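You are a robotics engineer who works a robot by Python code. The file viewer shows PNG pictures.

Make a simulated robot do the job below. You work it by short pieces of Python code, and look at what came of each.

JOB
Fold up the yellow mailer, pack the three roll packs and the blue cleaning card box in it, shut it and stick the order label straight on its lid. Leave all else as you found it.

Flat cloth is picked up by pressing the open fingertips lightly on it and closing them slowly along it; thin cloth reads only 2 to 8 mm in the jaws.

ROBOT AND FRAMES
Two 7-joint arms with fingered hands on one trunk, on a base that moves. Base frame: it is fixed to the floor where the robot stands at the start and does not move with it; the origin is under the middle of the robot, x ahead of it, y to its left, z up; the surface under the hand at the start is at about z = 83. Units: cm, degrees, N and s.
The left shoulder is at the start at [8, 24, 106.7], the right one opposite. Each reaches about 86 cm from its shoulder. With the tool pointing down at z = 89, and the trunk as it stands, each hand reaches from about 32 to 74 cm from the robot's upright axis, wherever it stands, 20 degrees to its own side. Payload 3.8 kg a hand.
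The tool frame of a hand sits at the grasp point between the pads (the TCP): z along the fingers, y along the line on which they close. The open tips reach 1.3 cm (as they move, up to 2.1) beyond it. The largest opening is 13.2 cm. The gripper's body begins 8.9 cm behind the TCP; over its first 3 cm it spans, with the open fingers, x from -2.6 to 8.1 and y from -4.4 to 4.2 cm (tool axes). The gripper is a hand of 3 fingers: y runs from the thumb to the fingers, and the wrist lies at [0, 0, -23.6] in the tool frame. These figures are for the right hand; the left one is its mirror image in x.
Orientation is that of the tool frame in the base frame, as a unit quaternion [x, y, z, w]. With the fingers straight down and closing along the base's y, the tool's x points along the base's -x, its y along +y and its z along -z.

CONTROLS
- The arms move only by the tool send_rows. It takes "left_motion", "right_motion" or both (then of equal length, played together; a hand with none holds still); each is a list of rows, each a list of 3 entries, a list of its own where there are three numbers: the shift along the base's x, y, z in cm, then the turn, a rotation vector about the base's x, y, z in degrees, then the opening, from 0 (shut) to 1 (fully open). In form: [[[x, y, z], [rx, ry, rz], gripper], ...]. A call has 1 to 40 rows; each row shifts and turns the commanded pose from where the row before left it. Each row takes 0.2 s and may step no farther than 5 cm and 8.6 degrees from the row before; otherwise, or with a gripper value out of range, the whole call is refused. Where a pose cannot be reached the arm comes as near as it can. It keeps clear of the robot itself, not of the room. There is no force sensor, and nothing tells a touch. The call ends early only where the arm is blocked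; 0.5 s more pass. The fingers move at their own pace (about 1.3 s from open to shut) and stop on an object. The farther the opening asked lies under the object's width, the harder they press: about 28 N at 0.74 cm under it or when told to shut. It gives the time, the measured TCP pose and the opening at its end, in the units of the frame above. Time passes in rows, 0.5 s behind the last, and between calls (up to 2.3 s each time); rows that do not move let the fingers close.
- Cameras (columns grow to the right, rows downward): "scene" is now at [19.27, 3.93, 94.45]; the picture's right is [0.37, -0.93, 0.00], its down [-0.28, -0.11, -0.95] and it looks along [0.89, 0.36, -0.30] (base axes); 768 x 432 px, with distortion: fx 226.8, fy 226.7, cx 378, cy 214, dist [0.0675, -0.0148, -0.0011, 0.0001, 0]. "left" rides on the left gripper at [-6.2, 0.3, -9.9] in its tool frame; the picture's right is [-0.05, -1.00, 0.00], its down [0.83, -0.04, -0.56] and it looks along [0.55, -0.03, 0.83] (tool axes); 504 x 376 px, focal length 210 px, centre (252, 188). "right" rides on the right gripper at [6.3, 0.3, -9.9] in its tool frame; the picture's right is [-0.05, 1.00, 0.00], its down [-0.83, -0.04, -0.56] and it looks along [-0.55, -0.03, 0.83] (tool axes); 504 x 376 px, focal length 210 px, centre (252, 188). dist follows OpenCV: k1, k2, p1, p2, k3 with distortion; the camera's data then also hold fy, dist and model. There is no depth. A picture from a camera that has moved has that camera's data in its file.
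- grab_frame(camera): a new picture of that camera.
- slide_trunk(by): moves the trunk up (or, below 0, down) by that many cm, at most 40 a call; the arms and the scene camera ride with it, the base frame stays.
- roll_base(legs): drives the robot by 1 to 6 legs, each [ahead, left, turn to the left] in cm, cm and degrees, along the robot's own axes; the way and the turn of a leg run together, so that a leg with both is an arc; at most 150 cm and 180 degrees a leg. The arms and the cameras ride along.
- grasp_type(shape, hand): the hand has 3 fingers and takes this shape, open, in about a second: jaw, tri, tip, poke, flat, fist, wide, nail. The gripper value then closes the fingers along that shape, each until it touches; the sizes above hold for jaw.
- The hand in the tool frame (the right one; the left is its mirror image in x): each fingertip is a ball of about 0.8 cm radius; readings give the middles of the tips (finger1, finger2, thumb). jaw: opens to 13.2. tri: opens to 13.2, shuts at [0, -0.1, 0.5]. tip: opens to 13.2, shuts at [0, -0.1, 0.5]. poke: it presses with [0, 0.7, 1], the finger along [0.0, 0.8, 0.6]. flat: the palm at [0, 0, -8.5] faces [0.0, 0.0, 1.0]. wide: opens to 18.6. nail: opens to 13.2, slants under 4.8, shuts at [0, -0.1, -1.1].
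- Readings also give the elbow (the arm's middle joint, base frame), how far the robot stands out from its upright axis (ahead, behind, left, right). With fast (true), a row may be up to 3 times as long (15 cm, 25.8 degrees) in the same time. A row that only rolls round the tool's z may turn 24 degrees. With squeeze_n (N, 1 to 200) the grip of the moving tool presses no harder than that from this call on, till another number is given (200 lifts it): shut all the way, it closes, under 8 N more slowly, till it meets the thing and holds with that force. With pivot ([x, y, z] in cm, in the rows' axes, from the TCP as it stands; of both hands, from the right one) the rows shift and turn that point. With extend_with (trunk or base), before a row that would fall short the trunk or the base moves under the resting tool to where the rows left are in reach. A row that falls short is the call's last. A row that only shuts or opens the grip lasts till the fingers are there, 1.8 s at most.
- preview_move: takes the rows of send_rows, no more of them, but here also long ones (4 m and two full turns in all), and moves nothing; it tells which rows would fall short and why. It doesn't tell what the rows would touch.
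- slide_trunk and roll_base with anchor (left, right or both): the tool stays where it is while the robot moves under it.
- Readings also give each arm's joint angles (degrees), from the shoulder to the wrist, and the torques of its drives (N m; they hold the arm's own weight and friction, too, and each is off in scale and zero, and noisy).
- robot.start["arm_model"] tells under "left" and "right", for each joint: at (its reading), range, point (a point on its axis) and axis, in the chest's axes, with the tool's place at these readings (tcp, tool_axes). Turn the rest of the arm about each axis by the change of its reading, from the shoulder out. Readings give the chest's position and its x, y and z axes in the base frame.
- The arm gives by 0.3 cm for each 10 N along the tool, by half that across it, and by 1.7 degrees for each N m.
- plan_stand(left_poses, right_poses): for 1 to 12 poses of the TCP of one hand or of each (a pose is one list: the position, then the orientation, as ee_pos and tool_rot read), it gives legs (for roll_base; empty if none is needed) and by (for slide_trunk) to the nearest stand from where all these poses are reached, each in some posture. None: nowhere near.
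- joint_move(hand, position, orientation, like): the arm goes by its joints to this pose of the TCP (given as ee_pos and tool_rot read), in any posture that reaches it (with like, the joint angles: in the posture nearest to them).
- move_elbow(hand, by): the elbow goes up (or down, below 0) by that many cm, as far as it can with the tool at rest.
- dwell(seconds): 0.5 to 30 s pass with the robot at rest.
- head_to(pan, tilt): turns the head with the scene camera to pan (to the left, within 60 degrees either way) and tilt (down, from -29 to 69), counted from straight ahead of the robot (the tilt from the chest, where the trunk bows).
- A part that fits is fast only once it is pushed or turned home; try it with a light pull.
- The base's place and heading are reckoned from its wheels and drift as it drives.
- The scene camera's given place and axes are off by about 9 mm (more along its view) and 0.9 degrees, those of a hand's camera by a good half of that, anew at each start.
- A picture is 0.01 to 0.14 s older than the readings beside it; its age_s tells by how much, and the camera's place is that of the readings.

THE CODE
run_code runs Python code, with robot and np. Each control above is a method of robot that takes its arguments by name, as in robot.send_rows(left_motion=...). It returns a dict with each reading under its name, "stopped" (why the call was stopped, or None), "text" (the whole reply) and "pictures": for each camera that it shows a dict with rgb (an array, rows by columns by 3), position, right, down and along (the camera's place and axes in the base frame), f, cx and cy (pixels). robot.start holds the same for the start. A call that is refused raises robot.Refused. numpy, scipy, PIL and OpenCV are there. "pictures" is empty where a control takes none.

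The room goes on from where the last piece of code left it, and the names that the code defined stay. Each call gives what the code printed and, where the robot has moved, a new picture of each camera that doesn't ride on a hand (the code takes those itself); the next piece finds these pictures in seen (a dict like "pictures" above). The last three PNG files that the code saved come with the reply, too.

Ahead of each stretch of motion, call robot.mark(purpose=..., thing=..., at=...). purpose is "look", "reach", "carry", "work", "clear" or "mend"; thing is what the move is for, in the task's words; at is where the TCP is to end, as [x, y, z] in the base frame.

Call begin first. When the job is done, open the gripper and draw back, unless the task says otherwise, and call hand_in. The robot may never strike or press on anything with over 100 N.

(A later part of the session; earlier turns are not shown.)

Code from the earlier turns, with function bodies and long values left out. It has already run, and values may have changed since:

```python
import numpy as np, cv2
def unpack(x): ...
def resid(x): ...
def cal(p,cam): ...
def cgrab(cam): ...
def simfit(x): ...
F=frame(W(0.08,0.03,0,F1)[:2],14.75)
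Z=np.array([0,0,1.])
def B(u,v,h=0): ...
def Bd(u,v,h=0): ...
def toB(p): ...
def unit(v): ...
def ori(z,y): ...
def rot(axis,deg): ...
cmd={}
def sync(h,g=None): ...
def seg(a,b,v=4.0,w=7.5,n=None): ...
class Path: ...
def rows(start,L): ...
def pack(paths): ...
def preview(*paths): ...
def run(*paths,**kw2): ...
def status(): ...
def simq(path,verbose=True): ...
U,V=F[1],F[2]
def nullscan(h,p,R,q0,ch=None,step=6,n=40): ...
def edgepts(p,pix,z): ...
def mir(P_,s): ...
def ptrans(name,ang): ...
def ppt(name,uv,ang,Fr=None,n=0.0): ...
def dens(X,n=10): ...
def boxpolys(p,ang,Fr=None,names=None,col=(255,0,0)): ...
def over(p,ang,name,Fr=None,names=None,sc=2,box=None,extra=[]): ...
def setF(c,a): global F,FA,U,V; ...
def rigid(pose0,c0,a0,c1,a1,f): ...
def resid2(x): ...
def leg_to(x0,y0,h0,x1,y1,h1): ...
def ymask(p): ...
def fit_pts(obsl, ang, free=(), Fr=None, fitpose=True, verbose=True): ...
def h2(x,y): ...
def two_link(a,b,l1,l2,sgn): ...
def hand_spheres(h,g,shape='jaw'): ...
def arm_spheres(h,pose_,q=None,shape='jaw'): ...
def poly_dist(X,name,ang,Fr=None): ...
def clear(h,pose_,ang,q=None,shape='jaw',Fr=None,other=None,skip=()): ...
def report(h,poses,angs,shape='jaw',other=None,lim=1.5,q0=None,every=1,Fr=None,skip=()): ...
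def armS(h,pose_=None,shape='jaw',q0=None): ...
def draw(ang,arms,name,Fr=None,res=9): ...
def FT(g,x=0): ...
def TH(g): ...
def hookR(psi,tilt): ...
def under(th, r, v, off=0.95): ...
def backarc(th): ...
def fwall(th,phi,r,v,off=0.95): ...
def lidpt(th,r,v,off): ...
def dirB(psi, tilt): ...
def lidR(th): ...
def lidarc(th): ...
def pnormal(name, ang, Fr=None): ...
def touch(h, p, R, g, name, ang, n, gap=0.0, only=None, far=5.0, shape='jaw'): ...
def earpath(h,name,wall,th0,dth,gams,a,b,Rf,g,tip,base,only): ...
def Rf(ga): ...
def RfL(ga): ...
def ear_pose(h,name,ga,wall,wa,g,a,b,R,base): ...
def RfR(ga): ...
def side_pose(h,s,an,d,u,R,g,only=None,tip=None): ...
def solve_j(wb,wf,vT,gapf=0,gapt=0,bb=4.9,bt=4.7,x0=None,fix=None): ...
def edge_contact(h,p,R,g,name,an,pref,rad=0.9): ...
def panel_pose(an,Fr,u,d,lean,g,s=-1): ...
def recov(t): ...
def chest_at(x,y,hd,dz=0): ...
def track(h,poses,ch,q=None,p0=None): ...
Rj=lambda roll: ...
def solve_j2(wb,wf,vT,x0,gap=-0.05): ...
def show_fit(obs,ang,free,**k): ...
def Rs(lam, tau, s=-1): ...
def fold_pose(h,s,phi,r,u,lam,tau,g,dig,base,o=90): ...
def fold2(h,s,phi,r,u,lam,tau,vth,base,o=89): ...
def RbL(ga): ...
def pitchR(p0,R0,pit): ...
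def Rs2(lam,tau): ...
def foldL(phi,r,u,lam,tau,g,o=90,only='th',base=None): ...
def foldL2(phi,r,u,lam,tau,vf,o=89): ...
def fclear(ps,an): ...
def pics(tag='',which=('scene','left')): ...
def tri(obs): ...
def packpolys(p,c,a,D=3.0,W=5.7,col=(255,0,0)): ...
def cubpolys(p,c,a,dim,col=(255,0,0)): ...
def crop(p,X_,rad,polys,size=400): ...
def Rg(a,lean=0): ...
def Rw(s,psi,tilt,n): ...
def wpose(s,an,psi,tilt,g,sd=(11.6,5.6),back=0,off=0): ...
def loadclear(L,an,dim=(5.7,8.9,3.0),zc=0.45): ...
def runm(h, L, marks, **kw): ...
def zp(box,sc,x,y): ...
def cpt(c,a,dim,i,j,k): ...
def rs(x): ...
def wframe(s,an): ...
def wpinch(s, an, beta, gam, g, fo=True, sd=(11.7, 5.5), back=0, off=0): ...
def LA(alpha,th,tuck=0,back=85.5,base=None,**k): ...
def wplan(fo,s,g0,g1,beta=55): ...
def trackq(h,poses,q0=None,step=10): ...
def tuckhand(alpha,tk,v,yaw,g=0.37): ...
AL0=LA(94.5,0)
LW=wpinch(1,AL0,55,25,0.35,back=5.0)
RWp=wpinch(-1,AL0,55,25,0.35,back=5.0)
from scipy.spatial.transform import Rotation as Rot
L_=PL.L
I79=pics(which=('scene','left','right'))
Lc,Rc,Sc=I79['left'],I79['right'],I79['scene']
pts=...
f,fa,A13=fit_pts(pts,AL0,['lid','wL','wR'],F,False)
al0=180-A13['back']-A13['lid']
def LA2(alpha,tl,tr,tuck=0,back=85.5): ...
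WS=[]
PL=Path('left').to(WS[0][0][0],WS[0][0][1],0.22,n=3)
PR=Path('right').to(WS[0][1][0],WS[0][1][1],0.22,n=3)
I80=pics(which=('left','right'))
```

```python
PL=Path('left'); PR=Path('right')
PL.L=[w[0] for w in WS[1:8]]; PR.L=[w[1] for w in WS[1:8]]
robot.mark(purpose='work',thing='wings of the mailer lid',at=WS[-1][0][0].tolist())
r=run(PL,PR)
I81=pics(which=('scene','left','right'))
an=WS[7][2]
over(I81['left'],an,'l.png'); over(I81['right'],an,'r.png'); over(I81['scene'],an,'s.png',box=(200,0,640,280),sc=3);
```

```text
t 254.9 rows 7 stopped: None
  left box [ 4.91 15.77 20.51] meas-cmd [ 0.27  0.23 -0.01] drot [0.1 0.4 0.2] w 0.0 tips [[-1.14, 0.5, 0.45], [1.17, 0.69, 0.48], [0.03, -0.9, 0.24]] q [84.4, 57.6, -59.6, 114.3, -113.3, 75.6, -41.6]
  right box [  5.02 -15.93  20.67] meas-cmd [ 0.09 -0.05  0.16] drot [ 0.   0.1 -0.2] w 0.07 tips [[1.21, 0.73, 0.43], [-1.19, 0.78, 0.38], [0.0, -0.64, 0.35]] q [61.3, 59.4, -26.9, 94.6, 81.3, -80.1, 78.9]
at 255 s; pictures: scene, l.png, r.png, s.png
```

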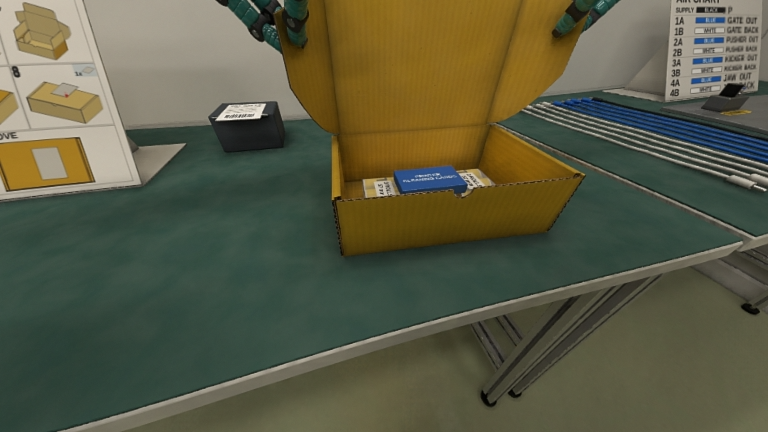

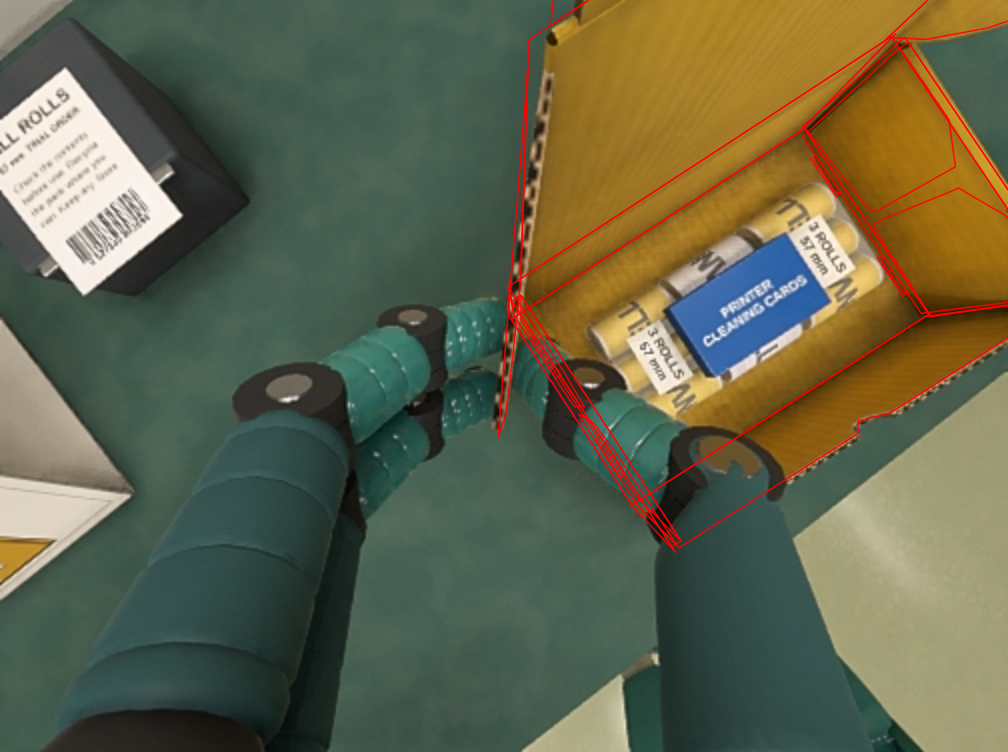

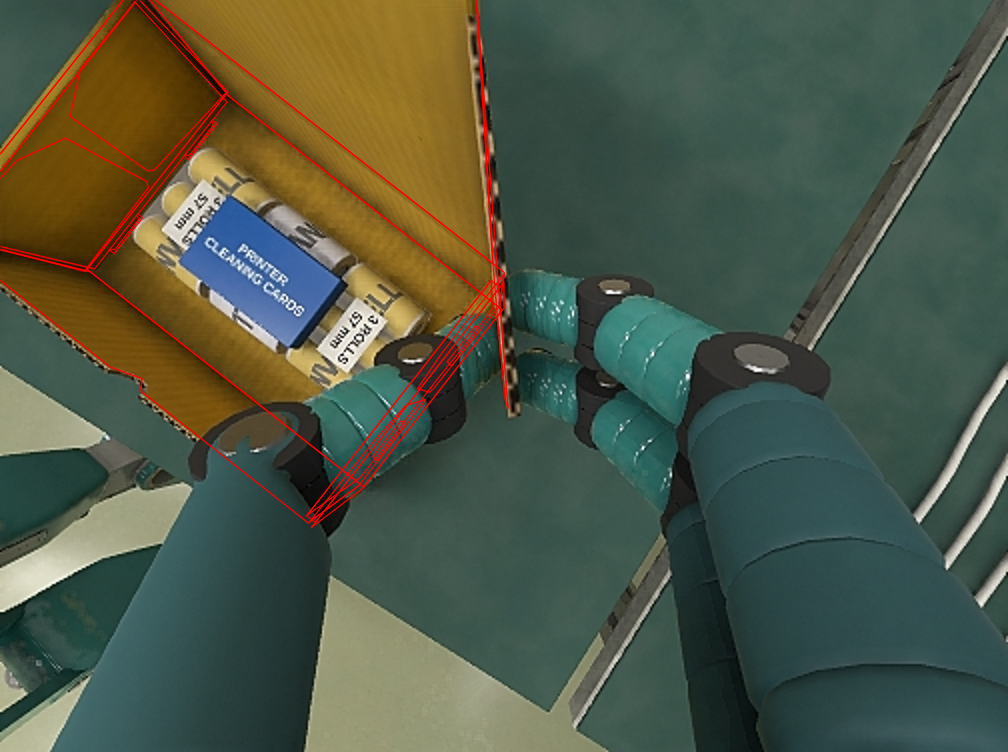

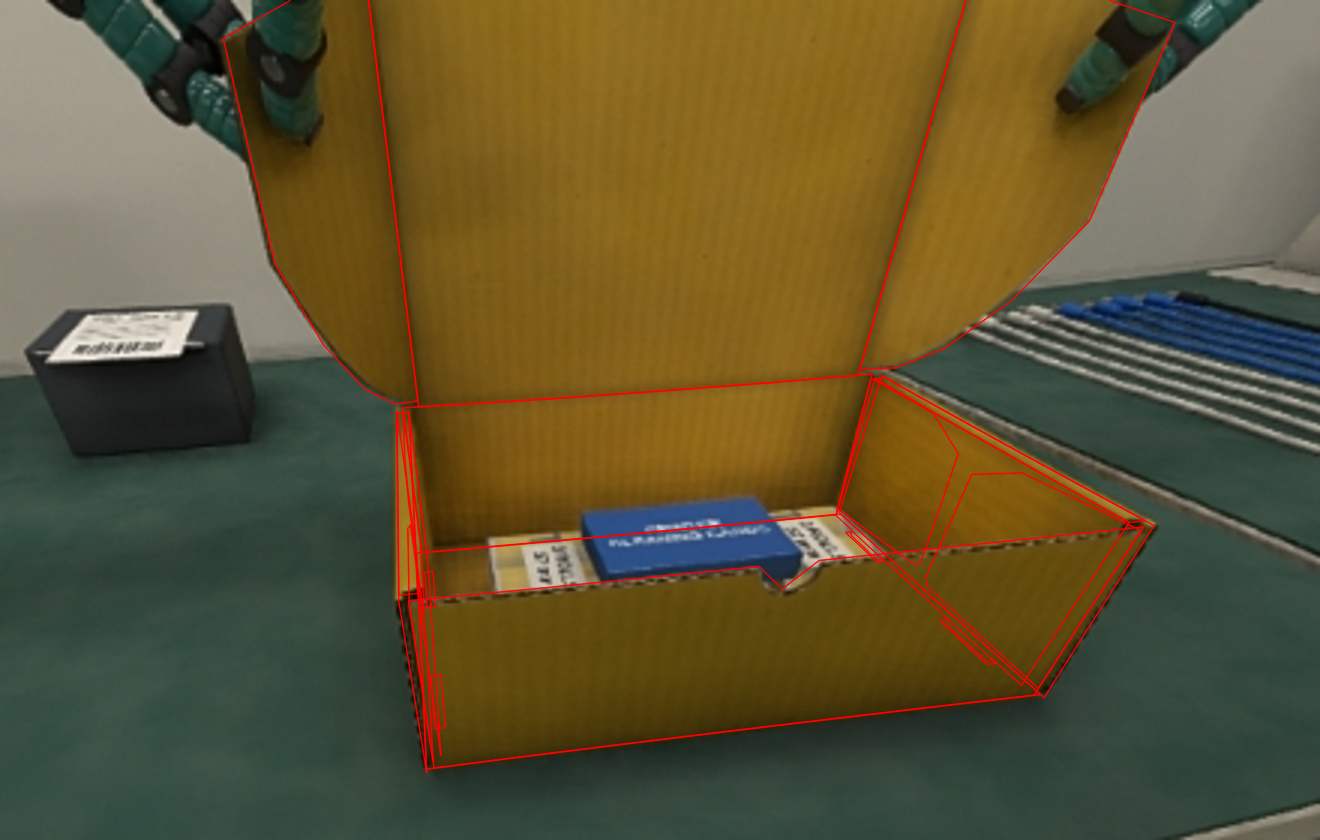

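```python
PL=Path('left'); PR=Path('right')
PL.L=[w[0] for w in WS[8:]]; PR.L=[w[1] for w in WS[8:]]
for al in (84,79,74):
    an=LA2(al,95.5,95); PL.L.append(wpinch(1,an,55,-18,0.0)); PR.L.append(wpinch(-1,an,55,-18,0.0))
preview(PL,PR)
robot.mark(purpose='work',thing='wings and lid of the mailer',at=PL.L[-1][0].tolist())
r=run(PL,PR)
I82=pics(which=('scene','left','right'))
over(I82['left'],an,'l.png'); over(I82['right'],an,'r.png'); over(I82['scene'],an,'s.png',box=(200,0,640,280),sc=3);
print(r['left_elbow'],r['right_elbow'])
```

```text
10 rows: every row is in reach
left fingertips at the last pose, as now bent (base frame): [[36.9, 11.1, 101.9], [35.4, 11.0, 100.0], [35.9, 9.6, 101.4]]
right fingertips at the last pose, as now bent (base frame): [[37.8, -13.2, 102.0], [36.3, -13.2, 100.1], [36.6, -11.8, 101.5]]
t 257.3 rows 10 stopped: None
  left box [ 0.26 11.83 18.37] meas-cmd [ 0.11  0.24 -0.01] drot [0.1 0.2 0.2] w 0.0 tips [[-1.21, 0.63, 0.47], [1.21, 0.62, 0.47], [-0.03, -1.03, 0.46]] q [79.4, 45.5, -67.4, 130.3, -151.5, 92.7, 12.8]
  right box [  0.08 -11.72  18.65] meas-cmd [-0.06 -0.09  0.27] drot [ 0.3 -0.1 -0.1] w 0.0 tips [[1.22, 0.71, 0.4], [-1.21, 0.7, 0.44], [0.0, -0.9, 0.45]] q [39.3, 60.6, -21.1, 126.7, 49.2, -64.4, 137.0]
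[23.2, 45.24, 113.58] [-1.12, -39.87, 105.16]
at 257 s; pictures: scene, l.png, r.png, s.png
```

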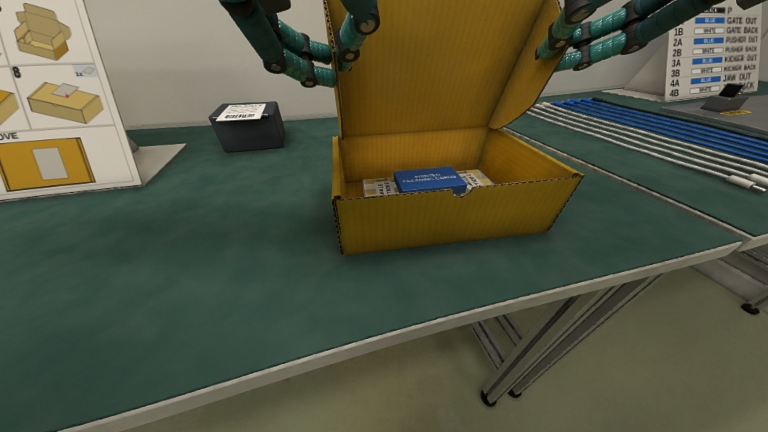

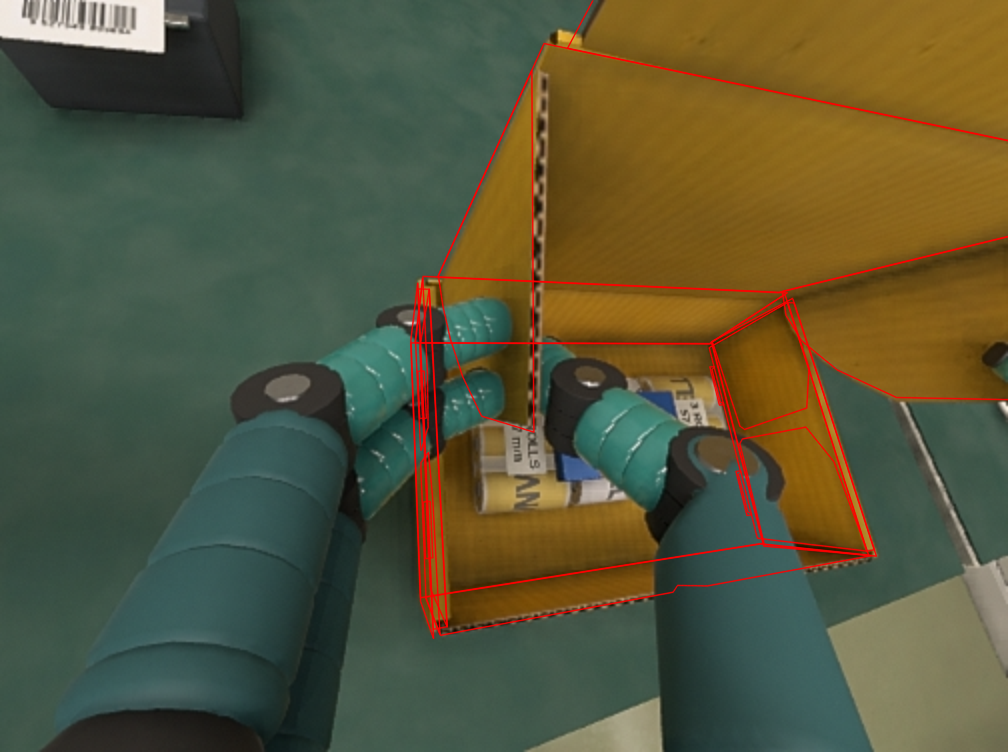

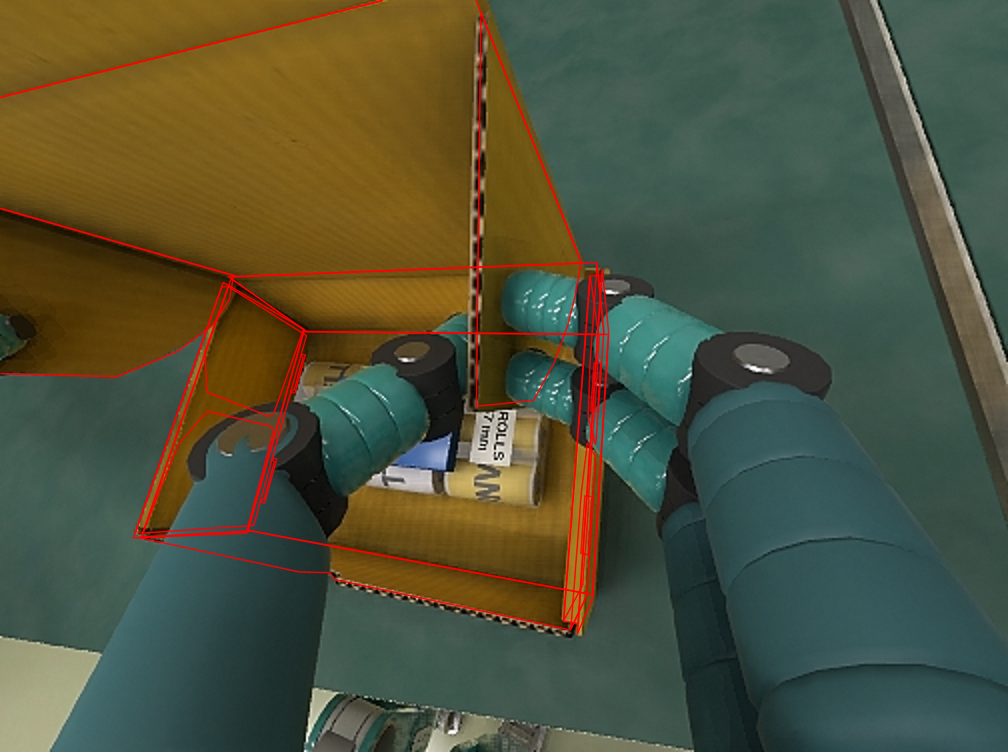

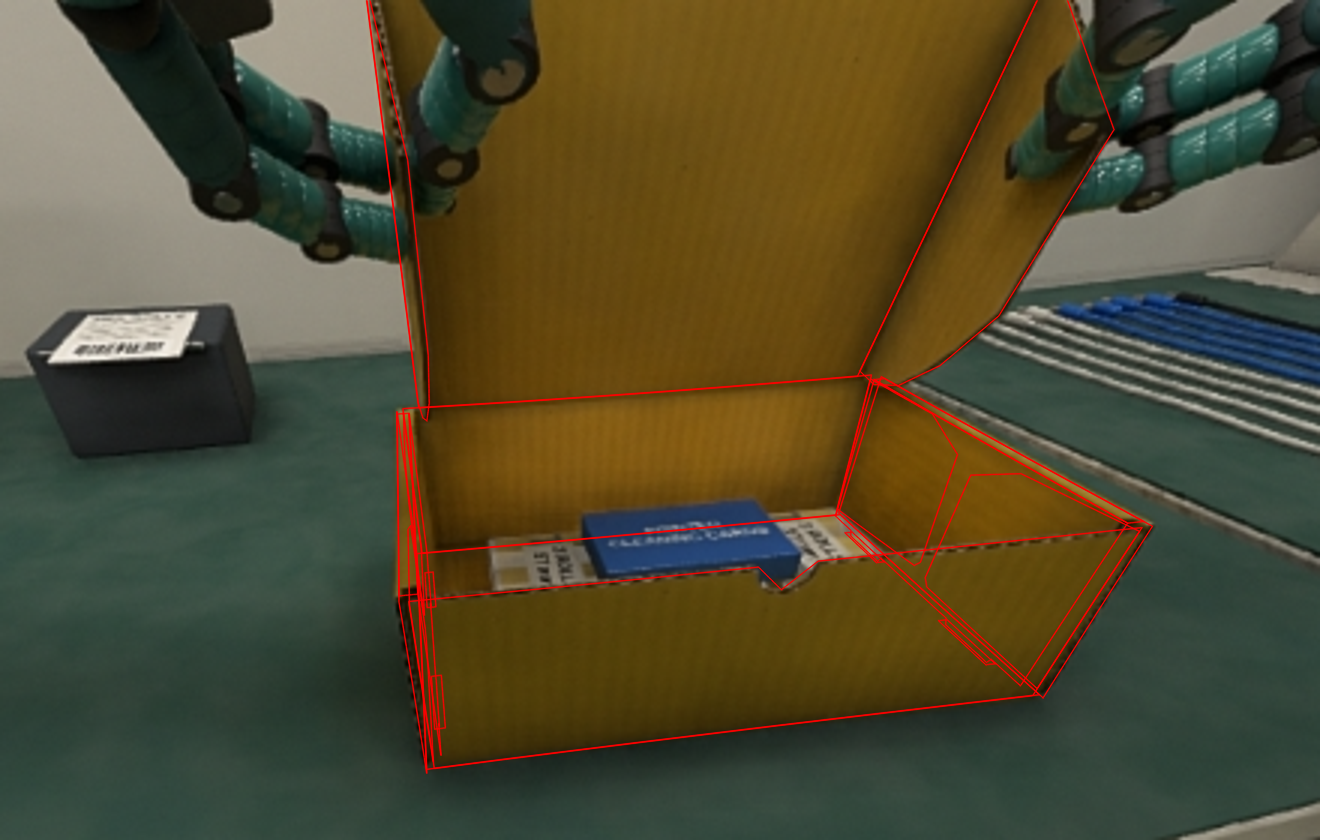

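```python
PL=Path('left'); PR=Path('right'); ANS=[]
for al in (70,66,62):
    an=LA2(al,95.5,94.5); ANS.append(an); PL.L.append(wpinch(1,an,55,-18,0.0)); PR.L.append(wpinch(-1,an,55,-18,0.0))
report('left',PL.L,ANS,lim=1.0)
for al,be in ((58,55),(54,55)):
    an=LA2(al,95,94); ANS.append(an); PL.L.append(wpinch(1,an,be,-18,0.0)); PR.L.append(wpinch(-1,an,55,-18,0.0))
report('left',PL.L,ANS,lim=1.0); report('right',PR.L,ANS,lim=1.0)
preview(PL,PR)
```

```text
0 [-0.5 11.6 17.7] q [78, 44, -71, 132, -159, 95, 15]  {'wL': (-0.23, 'f2d')}
1 [-1.2 11.6 17.1] q [92, 45, -89, 134, -161, 93, 30]  {'wL': (-0.23, 'f2d')}
2 [-1.7 11.6 16.3] q [109, 39, -111, 134, -161, 91, 51]  {'wL': (-0.23, 'f2d')}
0 [-0.5 11.6 17.7] q [78, 44, -71, 132, -159, 95, 15]  {'wL': (-0.23, 'f2d')}
1 [-1.2 11.6 17.1] q [92, 45, -89, 134, -161, 93, 30]  {'wL': (-0.23, 'f2d')}
2 [-1.7 11.6 16.3] q [109, 39, -111, 134, -161, 91, 51]  {'wL': (-0.23, 'f2d')}
3 [-2.3 11.6 15.6] q [120, 29, -124, 134, -161, 92, 66]  {'wL': (-0.23, 'f2d')}
4 [-2.7 11.6 14.8] q [121, 22, -130, 133, -161, 97, 74]  {'wL': (-0.23, 'f2d')}
0 [ -0.5 -11.7  17.7] q [35, 60, -21, 129, 44, -60, 137]  {'wR': (-0.23, 'f2d')}
1 [ -1.2 -11.7  17.1] q [30, 60, -20, 131, 38, -56, 137]  {'wR': (-0.23, 'f2d')}
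2 [ -1.7 -11.7  16.3] q [25, 58, -19, 132, 31, -52, 137]  {'wR': (-0.23, 'f2d')}
3 [ -2.3 -11.7  15.6] q [20, 57, -19, 132, 26, -46, 136]  {'wR': (-0.23, 'f1d')}
4 [ -2.8 -11.7  14.8] q [16, 54, -18, 132, 20, -41, 135]  {'wR': (-0.23, 'f1d')}
5 rows: every row is in reach
left fingertips at the last pose, as now bent (base frame): [[33.8, 11.1, 98.7], [33.0, 10.9, 96.4], [33.0, 9.4, 97.8]]
right fingertips at the last pose, as now bent (base frame): [[34.5, -13.4, 98.8], [33.8, -13.3, 96.5], [33.7, -11.8, 97.9]]
at 257 s; pictures: scene
```

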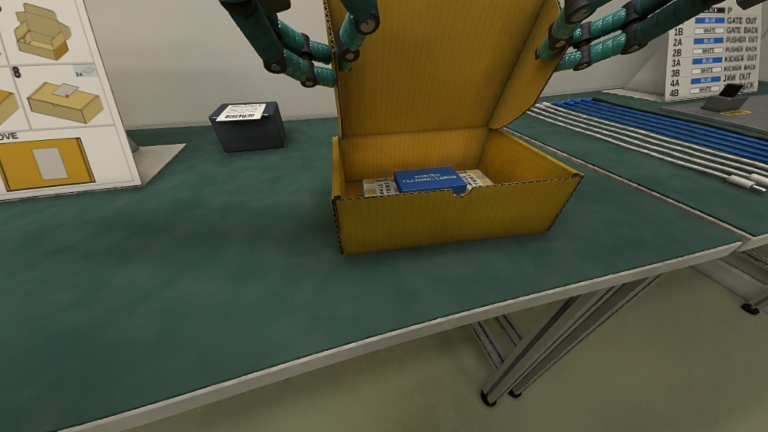

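```python
def wpush(s,an,beta,gam,g,sd=(11.7,5.4),off=0.72):
    O,es,ed,n=wframe(s,an); R=wpinch(s,an,beta,gam,g)[1]
    return (O+sd[0]*es+sd[1]*ed+off*n-R@FT(g,0),R,g)
PL=Path('left'); PR=Path('right'); ANS=[]
for al,g,be in ((71,0.0,55),(71,0.09,55),(71,0.09,55),(67,0.09,59),(63,0.09,63),(59,0.09,67),(55,0.09,71),(52,0.09,74)):
    an=LA2(al,97 if al>60 else 95.5,94.5); ANS.append(an)
    PL.L.append(wpush(1,an,be,-18,g) if g>0 else wpinch(1,an,55,-18,0.0)); PR.L.append(wpinch(-1,an,55,-18,0.0))
report('left',PL.L,ANS,lim=1.5)
preview(PL,PR)
```

```text
0 [-0.4 11.4 17.9] q [79, 44, -70, 131, -157, 96, 15]  {'wL': (-0.23, 'f2d')}
1 [-0.6 10.8 18.3] q [80, 42, -70, 131, -157, 97, 15]  {'wL': (-0.3, 'f2d')}
2 [-0.6 10.8 18.3] q [80, 42, -70, 131, -157, 97, 15]  {'wL': (-0.3, 'f2d')}
3 [-1.2 10.8 17.6] q [79, 42, -71, 132, -158, 97, 16]  {'wL': (-0.3, 'f2d')}
4 [-1.8 10.8 16.9] q [78, 42, -72, 133, -160, 97, 17]  {'wL': (-0.3, 'f2d')}
5 [-2.4 10.9 16.2] q [77, 42, -73, 134, -161, 96, 17]  {'wL': (-0.3, 'f2d')}
6 [-2.8 11.  15.4] q [81, 43, -79, 134, -161, 95, 22]  {'wL': (-0.3, 'f1d')}
7 [-3.2 11.  14.9] q [84, 44, -83, 135, -161, 93, 27]  {'wL': (-0.3, 'f2d')}
8 rows: every row is in reach
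left fingertips at the last pose, as now bent (base frame): [[33.6, 10.4, 98.4], [32.2, 10.1, 96.5], [32.6, 8.7, 97.9]]
right fingertips at the last pose, as now bent (base frame): [[34.3, -13.4, 98.4], [33.6, -13.3, 96.1], [33.5, -11.8, 97.5]]
at 257 s; pictures: scene
```

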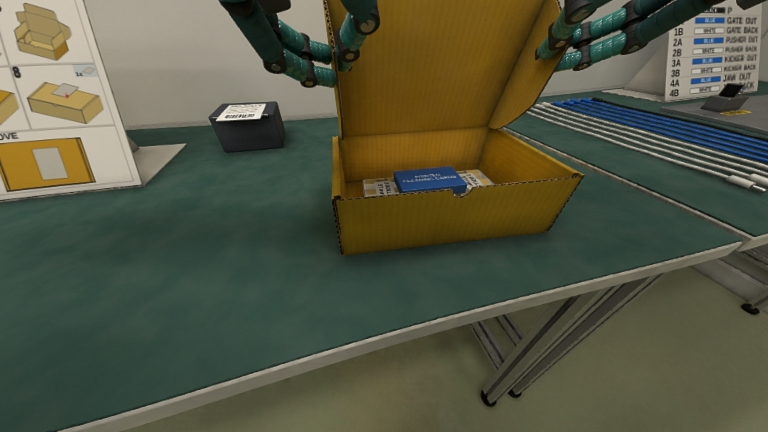

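```python
PL=Path('left'); PR=Path('right'); ANS=[]
for al,g,be in ((71,0.0,55),(71,0.09,55),(70.5,0.09,55.5),(67,0.09,59),(63,0.09,63),(59,0.09,67),(55,0.09,71),(52,0.09,74)):
    an=LA2(al,97 if al>60 else 95.5,94.5); ANS.append(an)
    PL.L.append(wpush(1,an,be,-18,g,sd=(11.45,5.3)) if g>0 else wpinch(1,an,55,-18,0.0)); PR.L.append(wpinch(-1,an,55,-18,0.0))
robot.mark(purpose='work',thing='lid of the mailer, wings into the tray',at=PR.L[-1][0].tolist())
r=run(PL,PR)
I83=pics(which=('scene','left','right'))
over(I83['left'],an,'l.png'); over(I83['right'],an,'r.png'); over(I83['scene'],an,'s.png',box=(200,0,640,280),sc=3);
```

```text
t 259.3 rows 8 stopped: None
  left box [-2.97 10.94 14.81] meas-cmd [-0.03 -0.03  0.09] drot [-0.1  0.2  0.1] w 1.05 tips [[-1.2, 1.48, 0.62], [1.22, 1.52, 0.62], [0.02, -1.48, 0.54]] q [75.5, 42.3, -75.2, 133.8, -164.1, 94.9, 18.6]
  right box [ -3.1  -11.77  14.57] meas-cmd [-0.13 -0.08  0.23] drot [ 0.2 -0.  -0.2] w 0.0 tips [[1.22, 0.71, 0.4], [-1.21, 0.7, 0.44], [0.0, -0.9, 0.45]] q [13.2, 52.0, -17.8, 132.4, 15.9, -39.2, 135.3]
at 259 s; pictures: scene, l.png, r.png, s.png
```

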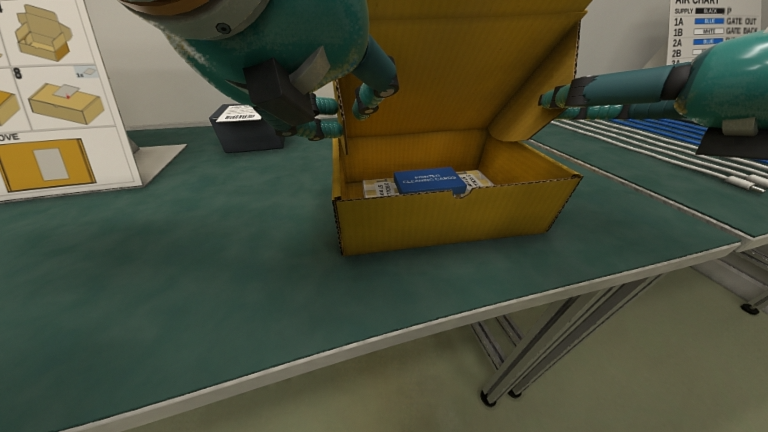

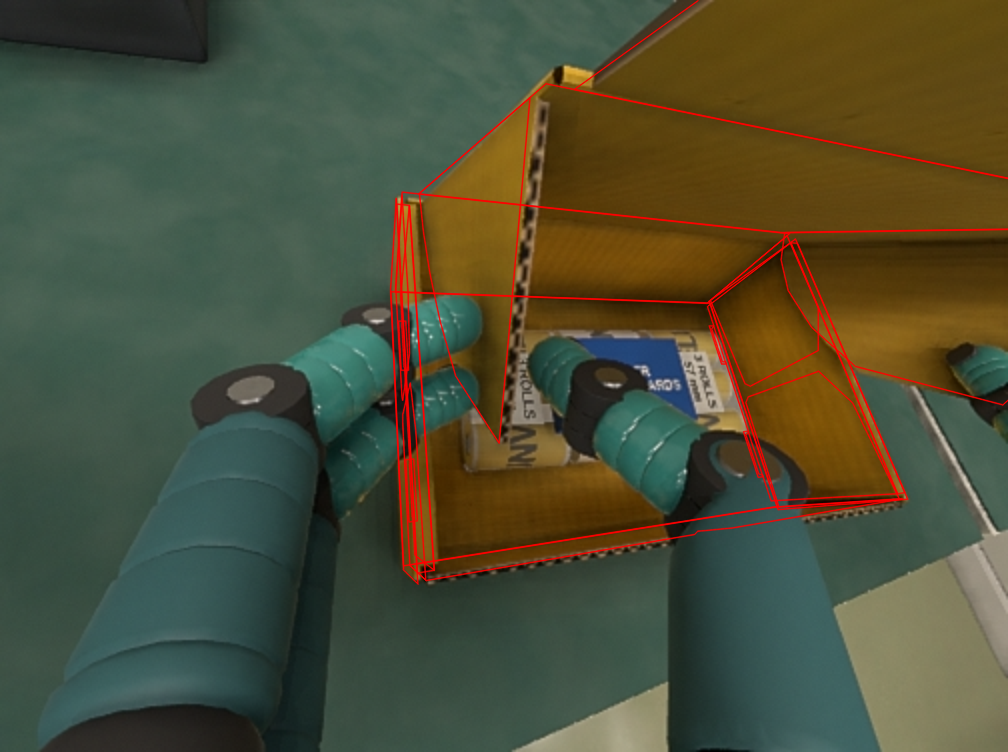

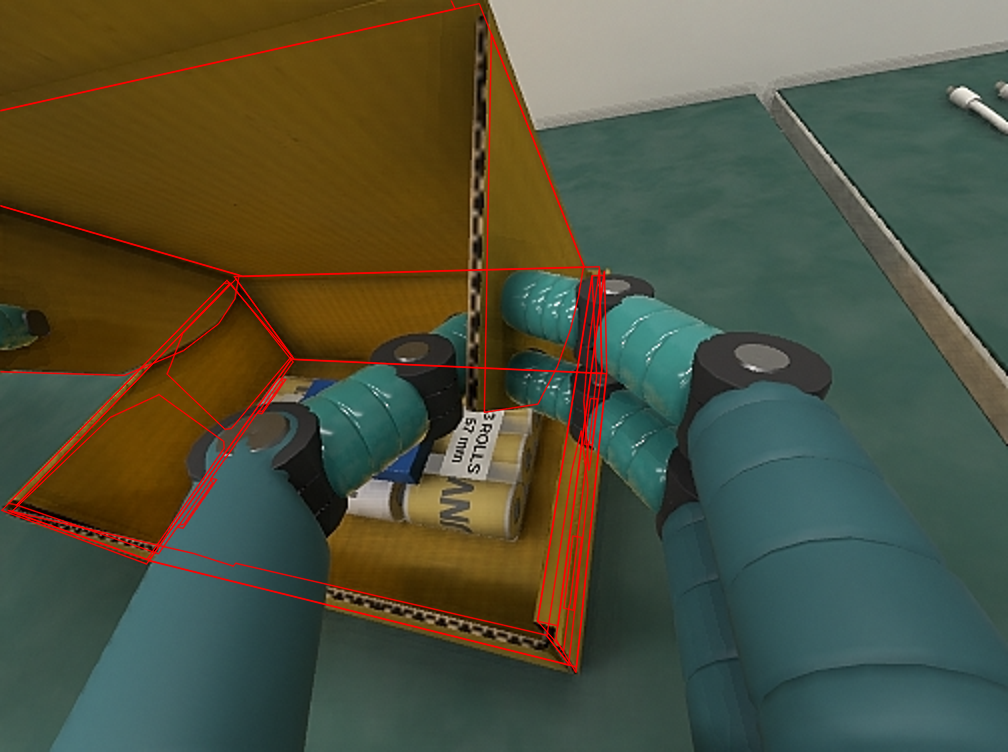

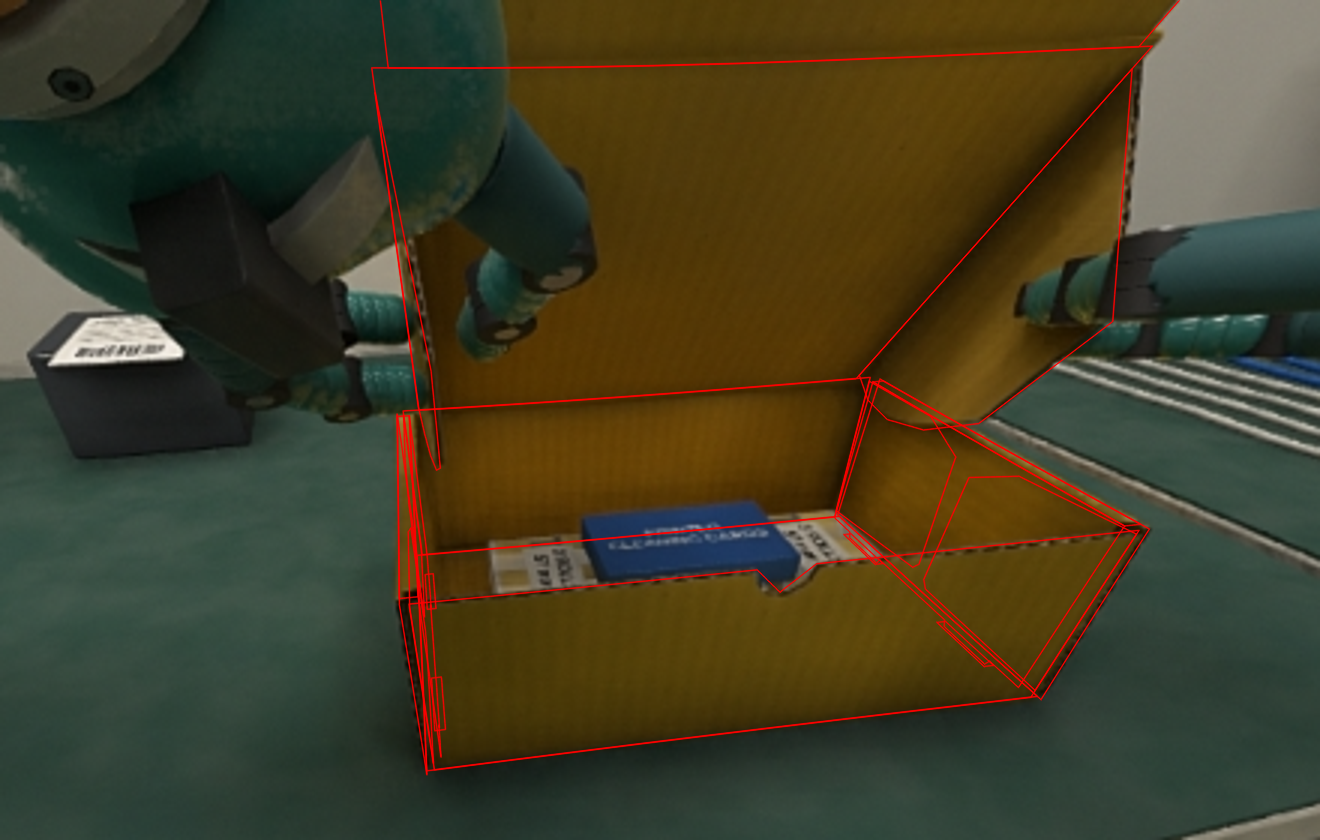

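```python
Lc,Rc,Sc=I83['left'],I83['right'],I83['scene']
pts=[(Lc,'lid',(32.88,12),h2(560,73)),(Lc,'wL',(32.23,12),h2(543,102)),(Lc,'wL',(29.82,19.28),h2(506,441)),(Lc,'lid',(16.52,-12),h2(786,241)),
     (Rc,'wR',(32.23,-12),h2(481,17)),(Rc,'wR',(29.82,-19.28),h2(472,409)),(Rc,'lid',(16.52,12),h2(238,277)),(Sc,'lid',(32.88,-12),zp((200,0),3,1160,37)),(Sc,'lid',(16.52,-12),zp((200,0),3,862,378))]
f,fa,A14=fit_pts(pts,an,['back','lid','wL','wR'],F,False); print('alpha',180-A14['back']-A14['lid'])
BK=87.0
def LA3(al,tk,tl=88,tr=88): return LA2(al,tl,tr,tk,back=BK)
def Rtk(pitch,yaw):
    z=dirB(0,90-pitch); y=np.cross(z,V); y*=np.sign(y@(U+Z)); return rot(y,yaw)@ori(z,y)
print(Rtk(90,-15)[:,2],Rtk(90,-15)[:,1])
def tpose(al,tk,a,v,pitch,yaw,g,off=0.9):
    an=LA3(al,tk); X=ppt('tuck',(32.881+a,v),an)[0]-off*pnormal('tuck',an); R=Rtk(pitch,yaw)
    return (X-R@TH(g),R,g),an
def tgrip(al,tk,a,v,sl,yaw,off=0.9,offl=0.9):
    an=LA3(al,tk); th=ppt('tuck',(32.881+a,v),an)[0]-off*pnormal('tuck',an); fi=ppt('lid',(16.516+sl,v),an)[0]-offl*pnormal('lid',an)
    d=np.linalg.norm(fi-th); y=(fi-th)/d; g=(d-1.7)/13.2; z=np.cross(y,V); z*=np.sign(z@(U-Z)); R=rot(y,yaw)@ori(z,y)
    return (th-R@TH(g),R,g),an,np.degrees(np.arcsin(-z[2]))
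def part(ps,an,pre,names):
    c,r_,tag=hand_spheres('left',ps[2],'jaw'); X=c@ps[1].T+ps[0]; k=[i for i,t in enumerate(tag) if t.startswith(pre)]
    return {nm:round(float((poly_dist(X[k],nm,an)-r_[k]).min()),2) for nm in names}
for al,tk in ((47,112),(35,109),(23,106)):
    ps,an_,pt=tgrip(al,tk,5.4,-3,12.3,-12); print(al,tk,toB(ps[0]).round(1),round(ps[2],2),round(pt),part(ps,an_,'f',['lid','tuck']),part(ps,an_,'th',['tuck','front']),'tip',toB(ppt('tuck',(40.46,0),an_)[0]).round(1))
```

```text
du,dv,da [0. 0. 0.] {'back': np.float64(89.0), 'lid': np.float64(37.6), 'wL': np.float64(96.0), 'wR': np.float64(95.5)} res [-2.6 -0.1 -2.9 -6.2  0.2  5.8 -1.4 -1.5  2.1  0.8 -0.2  2.6 -0.   1.5
  0.6 -1.2 -0.4  0.8]
alpha 53.432760231476216
[ 0.01106388 -0.25858246 -0.96592583] [9.99085906e-01 4.27475368e-02 6.69820851e-19]
47 112 [-2.4 -2.9 17.3] 0.39 72 {'lid': -0.24, 'tuck': 2.93} {'tuck': -0.15, 'front': 7.16} tip [-5.6 -0.  13.5]
35 109 [-4.1 -2.9 14.9] 0.41 62 {'lid': -0.25, 'tuck': 2.98} {'tuck': -0.15, 'front': 3.82} tip [-6.7  0.  10.5]
23 106 [-5.3 -2.9 12.1] 0.42 51 {'lid': -0.26, 'tuck': 3.03} {'tuck': -0.15, 'front': 0.47} tip [-7.2 -0.   7.3]
at 259 s; pictures: none, as the robot has not moved
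```

```python
BK=88.5; VT=-3.0; YW=-12; AL1=47
T1=[];TA=[]
for tk,a,pt,g in ((0,5.7,92,.42),(12,5.65,90,.42),(24,5.6,88,.42),(36,5.55,86,.42),(48,5.5,84,.42),(60,5.45,82,.42),(70,5.4,80,.42)):
    ps,an_=tpose(AL1,tk,a,VT,pt,YW,g); T1.append(ps); TA.append(an_)
T2=[];TB=[]
for tk,a,pt,g in ((80,5.35,78,.41),(91,5.3,76,.40),(102,5.3,74,.40)):
    ps,an_=tpose(AL1,tk,a,VT,pt,YW,g); T2.append(ps); TB.append(an_)
for al,tk in ((47,113),(41,112),(35,111),(29,110),(23,108)):
    ps,an_,pt=tgrip(al,tk,5.3,VT,12.3,YW,offl=1.1); T2.append(ps); TB.append(an_)
for ps,an_ in zip(T1+T2,TA+TB): print(an_['tuck'],part(ps,an_,'f',['lid','tuck']),part(ps,an_,'th',['tuck']))
p0,R0,_=cmd['left']
PL=Path('left').to(p0-0.3*R0[:,2]+0.5*V,None,0.25,n=1).to(p0-4*R0[:,2]+1.5*V,None,0.3,n=1)
PL.curve([p0-8*R0[:,2]+3.5*V,B(-8,21,27),B(-4,16,32),B(-2,0,33),T1[0][0]+2.0*Z],T1[0][1],0.42,n=16,r1=0.9)
PR=Path('right').wait(3)
ANS=[LA3(53,0)]*3
for al in (50.5,49,47.5,46):
    PR.L.append(wpinch(-1,LA2(al,94,93.5),55,-18,0.0)); ANS.append(LA3(al+1,0))
ANS+=[ANS[-1]]*(len(PL.L)-len(ANS))
oth=armS('right',PR.L[-1])
q=report('left',PL.L,ANS,lim=2.0,other=oth)
q=report('left',T1,TA,lim=2.5,other=oth,q0=q,skip=('tuck','lid'))
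q=report('left',T2,TB,lim=2.0,q0=q,skip=('tuck','lid'))
print('right vs tuck',[(a_['tuck'],clear('right',PR.L[-1],a_)['tuck']) for a_ in TA[3:]+TB[:2]])
Pt=Path('left'); Pt.L=PL.L+T1; preview(Pt,PR)
```

```text
0 {'lid': 4.8, 'tuck': 4.79} {'tuck': -0.15}
12 {'lid': 3.81, 'tuck': 3.81} {'tuck': -0.16}
24 {'lid': 2.83, 'tuck': 2.83} {'tuck': -0.16}
36 {'lid': 1.9, 'tuck': 1.91} {'tuck': -0.17}
48 {'lid': 1.1, 'tuck': 1.16} {'tuck': -0.17}
60 {'lid': 0.47, 'tuck': 0.84} {'tuck': -0.17}
70 {'lid': 0.13, 'tuck': 0.91} {'tuck': -0.17}
80 {'lid': -0.19, 'tuck': 1.17} {'tuck': -0.17}
91 {'lid': -0.37, 'tuck': 1.7} {'tuck': -0.16}
102 {'lid': -0.31, 'tuck': 2.4} {'tuck': -0.16}
113 {'lid': -0.04, 'tuck': 3.03} {'tuck': -0.15}
112 {'lid': -0.04, 'tuck': 3.04} {'tuck': -0.15}
111 {'lid': -0.05, 'tuck': 3.06} {'tuck': -0.15}
110 {'lid': -0.05, 'tuck': 3.08} {'tuck': -0.15}
108 {'lid': -0.06, 'tuck': 3.11} {'tuck': -0.15}
0 [-3.2 11.6 14.9] q [85, 45, -85, 135, -161, 92, 29]  {'wL': (0.45, 'f2d')}
1 [-6.1 13.6 16.9] q [75, 43, -72, 141, -161, 103, 18] IKERR 1.0 {'wL': (1.85, 'thd')}
2 [-7.1 14.9 18.1] q [56, 33, -45, 141, -161, 110, -13] IKERR 2.3 {}
3 [-7.6 16.  19.8] q [46, 23, -28, 141, -161, 112, -38] IKERR 3.0 {}
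4 [-7.6 16.7 21.7] q [54, 33, -26, 141, -140, 112, -33] IKERR 2.6 {}
5 [-7.3 16.9 23.7] q [57, 35, -22, 141, -132, 112, -37] IKERR 1.5 {}
6 [-6.8 16.4 25.6] q [59, 36, -19, 140, -126, 112, -40]  {'tuck': (1.9, 'thd')}
7 [-6.1 15.3 27.2] q [64, 36, -19, 135, -120, 112, -46]  {'tuck': (1.33, 'thd')}
8 [-5.5 13.8 28.5] q [69, 35, -19, 128, -115, 112, -51]  {'tuck': (1.56, 'thd')}
9 [-4.9 12.1 29.4] q [73, 33, -21, 121, -112, 112, -57]  {}
10 [-4.3 10.2 30. ] q [77, 31, -23, 114, -109, 112, -63]  {}
11 [-3.8  8.3 30.5] q [81, 29, -25, 107, -107, 112, -69]  {}
12 [-3.3  6.3 30.7] q [85, 27, -27, 99, -106, 112, -76]  {}
13 [-3.   4.3 30.6] q [89, 24, -30, 91, -104, 112, -83]  {}
14 [-2.6  2.3 30.4] q [92, 21, -32, 82, -103, 112, -91]  {}
15 [-2.4  0.3 29.9] q [96, 17, -35, 72, -102, 112, -99]  {}
16 [-2.2 -1.5 29. ] q [98, 14, -37, 66, -103, 111, -103]  {}
17 [-2.2 -2.9 27.5] q [98, 12, -38, 64, -104, 109, -104]  {'tuck': (1.21, 'thd')}
0 [-2.2 -2.9 25.5] q [95, 12, -39, 66, -105, 108, -103]  {}
1 [-3.1 -2.9 24.8] q [94, 13, -40, 71, -107, 107, -101]  {}
2 [-3.8 -2.9 24. ] q [92, 13, -41, 76, -108, 107, -98]  {}
3 [-4.3 -2.9 23. ] q [91, 14, -42, 79, -110, 106, -97]  {}
4 [-4.6 -2.9 22. ] q [89, 14, -43, 82, -112, 105, -95]  {}
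5 [-4.6 -2.9 21. ] q [88, 14, -45, 85, -114, 104, -94]  {}
6 [-4.4 -2.9 20.1] q [87, 14, -46, 86, -116, 103, -94]  {}
0 [-4.2 -2.9 19.4] q [87, 15, -47, 88, -118, 103, -94]  {}
1 [-3.8 -2.9 18.6] q [86, 15, -48, 89, -120, 101, -93]  {}
2 [-3.2 -2.9 17.9] q [85, 15, -50, 89, -122, 100, -94]  {}
3 [-2.5 -2.9 17.4] q [85, 16, -51, 90, -124, 99, -93]  {}
4 [-3.4 -2.9 16.3] q [84, 16, -55, 96, -130, 99, -90]  {}
5 [-4.2 -2.9 15. ] q [83, 16, -59, 100, -136, 99, -86]  {}
6 [-4.8 -2.9 13.6] q [82, 16, -64, 104, -142, 99, -83]  {}
7 [-5.4 -2.9 12.2] q [81, 15, -68, 106, -148, 99, -80]  {'front': (0.51, 'thd')}
right vs tuck [(36, (3.04, 'cam')), (48, (2.95, 'cam')), (60, (3.12, 'thp')), (70, (1.92, 'thp')), (80, (0.85, 'thp')), (91, (-0.14, 'thp'))]
25 rows: left hand would fall short: row 3, 4, 5 (row 3: joint 4, 5 at its end (1 is at the shoulder); short by 1.7 cm and 5.0 degrees; another posture of the arm reaches the last pose; with extend_with the robot looks for a place from which the rows are in reach)
left fingertips at the last pose, as now bent (base frame): [[33.3, -5.3, 103.1], [33.4, -3.0, 102.6], [30.4, -4.3, 102.4]]
right fingertips at the last pose, as now bent (base frame): [[33.6, -13.5, 97.2], [33.2, -13.4, 94.9], [32.9, -11.9, 96.2]]
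at 259 s; pictures: scene
```

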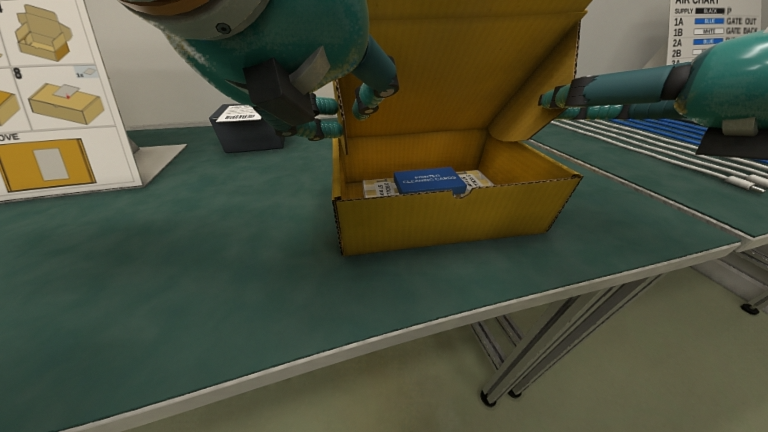

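```python
T1=[];TA=[]
for tk,a,pt,yw,g in ((0,5.7,90,-22,.42),(12,5.65,88,-21,.42),(24,5.6,86,-20,.42),(36,5.55,84,-19,.42),(48,5.5,81,-18,.42),(60,5.45,78,-17,.42),(70,5.4,75,-16,.42)):
    ps,an_=tpose(AL1,tk,a,VT,pt,yw,g); T1.append(ps); TA.append(an_)
T2=[];TB=[]
for tk,a,pt,yw,g in ((80,5.35,73,-15,.41),(91,5.3,72,-14,.40),(102,5.3,71,-13,.40)):
    ps,an_=tpose(AL1,tk,a,VT,pt,yw,g); T2.append(ps); TB.append(an_)
print([part(ps,an_,'f',['lid'])['lid'] for ps,an_ in zip(T1+T2,TA+TB)])
A52=LA2(52,95.5,94.5)
PL=Path('left')
for k,(ga,g,dw,off) in enumerate(((-24,0.2,0.3,1.2),(-31,0.3,0.8,2.0),(-38,0.35,1.5,3.0),(-45,0.35,2.2,4.6))):
    PL.L.append(wpush(1,A52,74,ga,g,sd=(11.45+0.96*dw,5.3+0.28*dw),off=off))
p1=PL.L[-1][0]
PL.curve([p1+6*V+2*Z,B(-3,21,28),B(-3,14,32),B(-2,0,32),T1[0][0]+1.8*Z],T1[0][1],0.42,n=14,r1=0.9)
PR=Path('right').wait(5)
ANS=[LA3(53.4,0,88,95)]*5
for al in (50.5,49,47.5,46):
    PR.L.append(wpinch(-1,LA2(al,94,93.5),55,-18,0.0)); ANS.append(LA3(al+1.2,0))
ANS+=[ANS[-1]]*(len(PL.L)-len(ANS))
oth=armS('right',PR.L[-1])
q=report('left',PL.L,ANS,lim=2.0,other=oth)
q=report('left',T1,TA,lim=2.5,other=oth,q0=q,skip=('tuck','lid'))
Pt=Path('left'); Pt.L=PL.L+T1; preview(Pt,PR)
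print(max(np.degrees(Rot.from_matrix(b[1]@a[1].T).magnitude()) for a,b in zip([cmd['left']]+PL.L,PL.L)))
```

```text
[4.85, 3.88, 2.91, 1.98, 1.27, 0.71, 0.43, 0.1, -0.15, -0.14]
0 [-3.5 10.9 15.2] q [121, 38, -122, 136, -161, 75, 65] IKERR 0.3 {'wL': (-0.68, 'f2d')}
1 [-4.4 11.3 15.7] q [64, 52, -63, 140, -161, 81, 9] IKERR 2.4 {'wL': (0.09, 'f2d')}
2 [-5.4 12.2 16.4] q [28, 29, -27, 141, -161, 76, -37] IKERR 1.0 {'wL': (1.06, 'f2d')}
3 [-6.3 14.1 16.8] q [12, -16, 0, 141, -155, 88, -91] IKERR 0.7 {}
4 [-6.1 16.1 18. ] q [19, 5, 0, 141, -143, 89, -78] IKERR 0.9 {}
5 [-5.7 17.5 19.8] q [25, 19, 0, 141, -133, 89, -70] IKERR 0.3 {}
6 [-5.1 18.  22. ] q [32, 22, 2, 139, -126, 95, -70]  {}
7 [-4.5 17.7 24.3] q [40, 25, 3, 135, -120, 100, -71]  {}
8 [-3.9 16.5 26.3] q [47, 27, 1, 130, -116, 103, -71]  {}
9 [-3.5 14.8 27.8] q [54, 27, -2, 125, -114, 106, -73]  {}
10 [-3.2 12.7 29. ] q [61, 27, -5, 119, -112, 108, -76]  {}
11 [-2.9 10.5 29.7] q [66, 25, -9, 113, -111, 109, -79]  {}
12 [-2.7  8.2 30.2] q [72, 24, -13, 107, -110, 110, -83]  {}
13 [-2.5  5.8 30.3] q [77, 22, -16, 100, -110, 111, -87]  {}
14 [-2.4  3.5 30.2] q [81, 20, -20, 93, -110, 111, -92]  {}
15 [-2.3  1.1 29.8] q [86, 17, -24, 85, -110, 111, -98]  {}
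16 [-2.2 -1.1 28.9] q [88, 14, -26, 79, -110, 110, -102]  {}
17 [-2.2 -2.8 27.4] q [88, 12, -28, 77, -112, 108, -103]  {'tuck': (0.99, 'thd')}
0 [-2.2 -2.8 25.6] q [86, 12, -29, 78, -113, 107, -103]  {}
1 [-3.1 -2.8 24.9] q [85, 12, -30, 81, -115, 107, -101]  {}
2 [-3.8 -2.8 24.1] q [84, 12, -32, 85, -116, 107, -99]  {}
3 [-4.3 -2.9 23.1] q [83, 12, -34, 87, -118, 107, -98]  {}
4 [-4.6 -2.9 22.2] q [82, 12, -36, 90, -120, 107, -97]  {}
5 [-4.7 -2.9 21.2] q [82, 12, -38, 92, -123, 107, -96]  {}
6 [-4.5 -2.9 20.4] q [81, 12, -41, 93, -126, 106, -96]  {}
25 rows: left hand would fall short: row 2, 3, 4 (row 2: joint 5 at its end (1 is at the shoulder); short by 1.1 cm and 7.0 degrees; another posture of the arm reaches the last pose; with extend_with the robot looks for a place from which the rows are in reach)
left fingertips at the last pose, as now bent (base frame): [[33.1, -5.3, 103.6], [33.3, -3.0, 103.0], [30.3, -4.3, 102.6]]
right fingertips at the last pose, as now bent (base frame): [[33.6, -13.5, 97.2], [33.2, -13.4, 94.9], [32.9, -11.9, 96.2]]
7.000000000000022
at 259 s; pictures: scene
```

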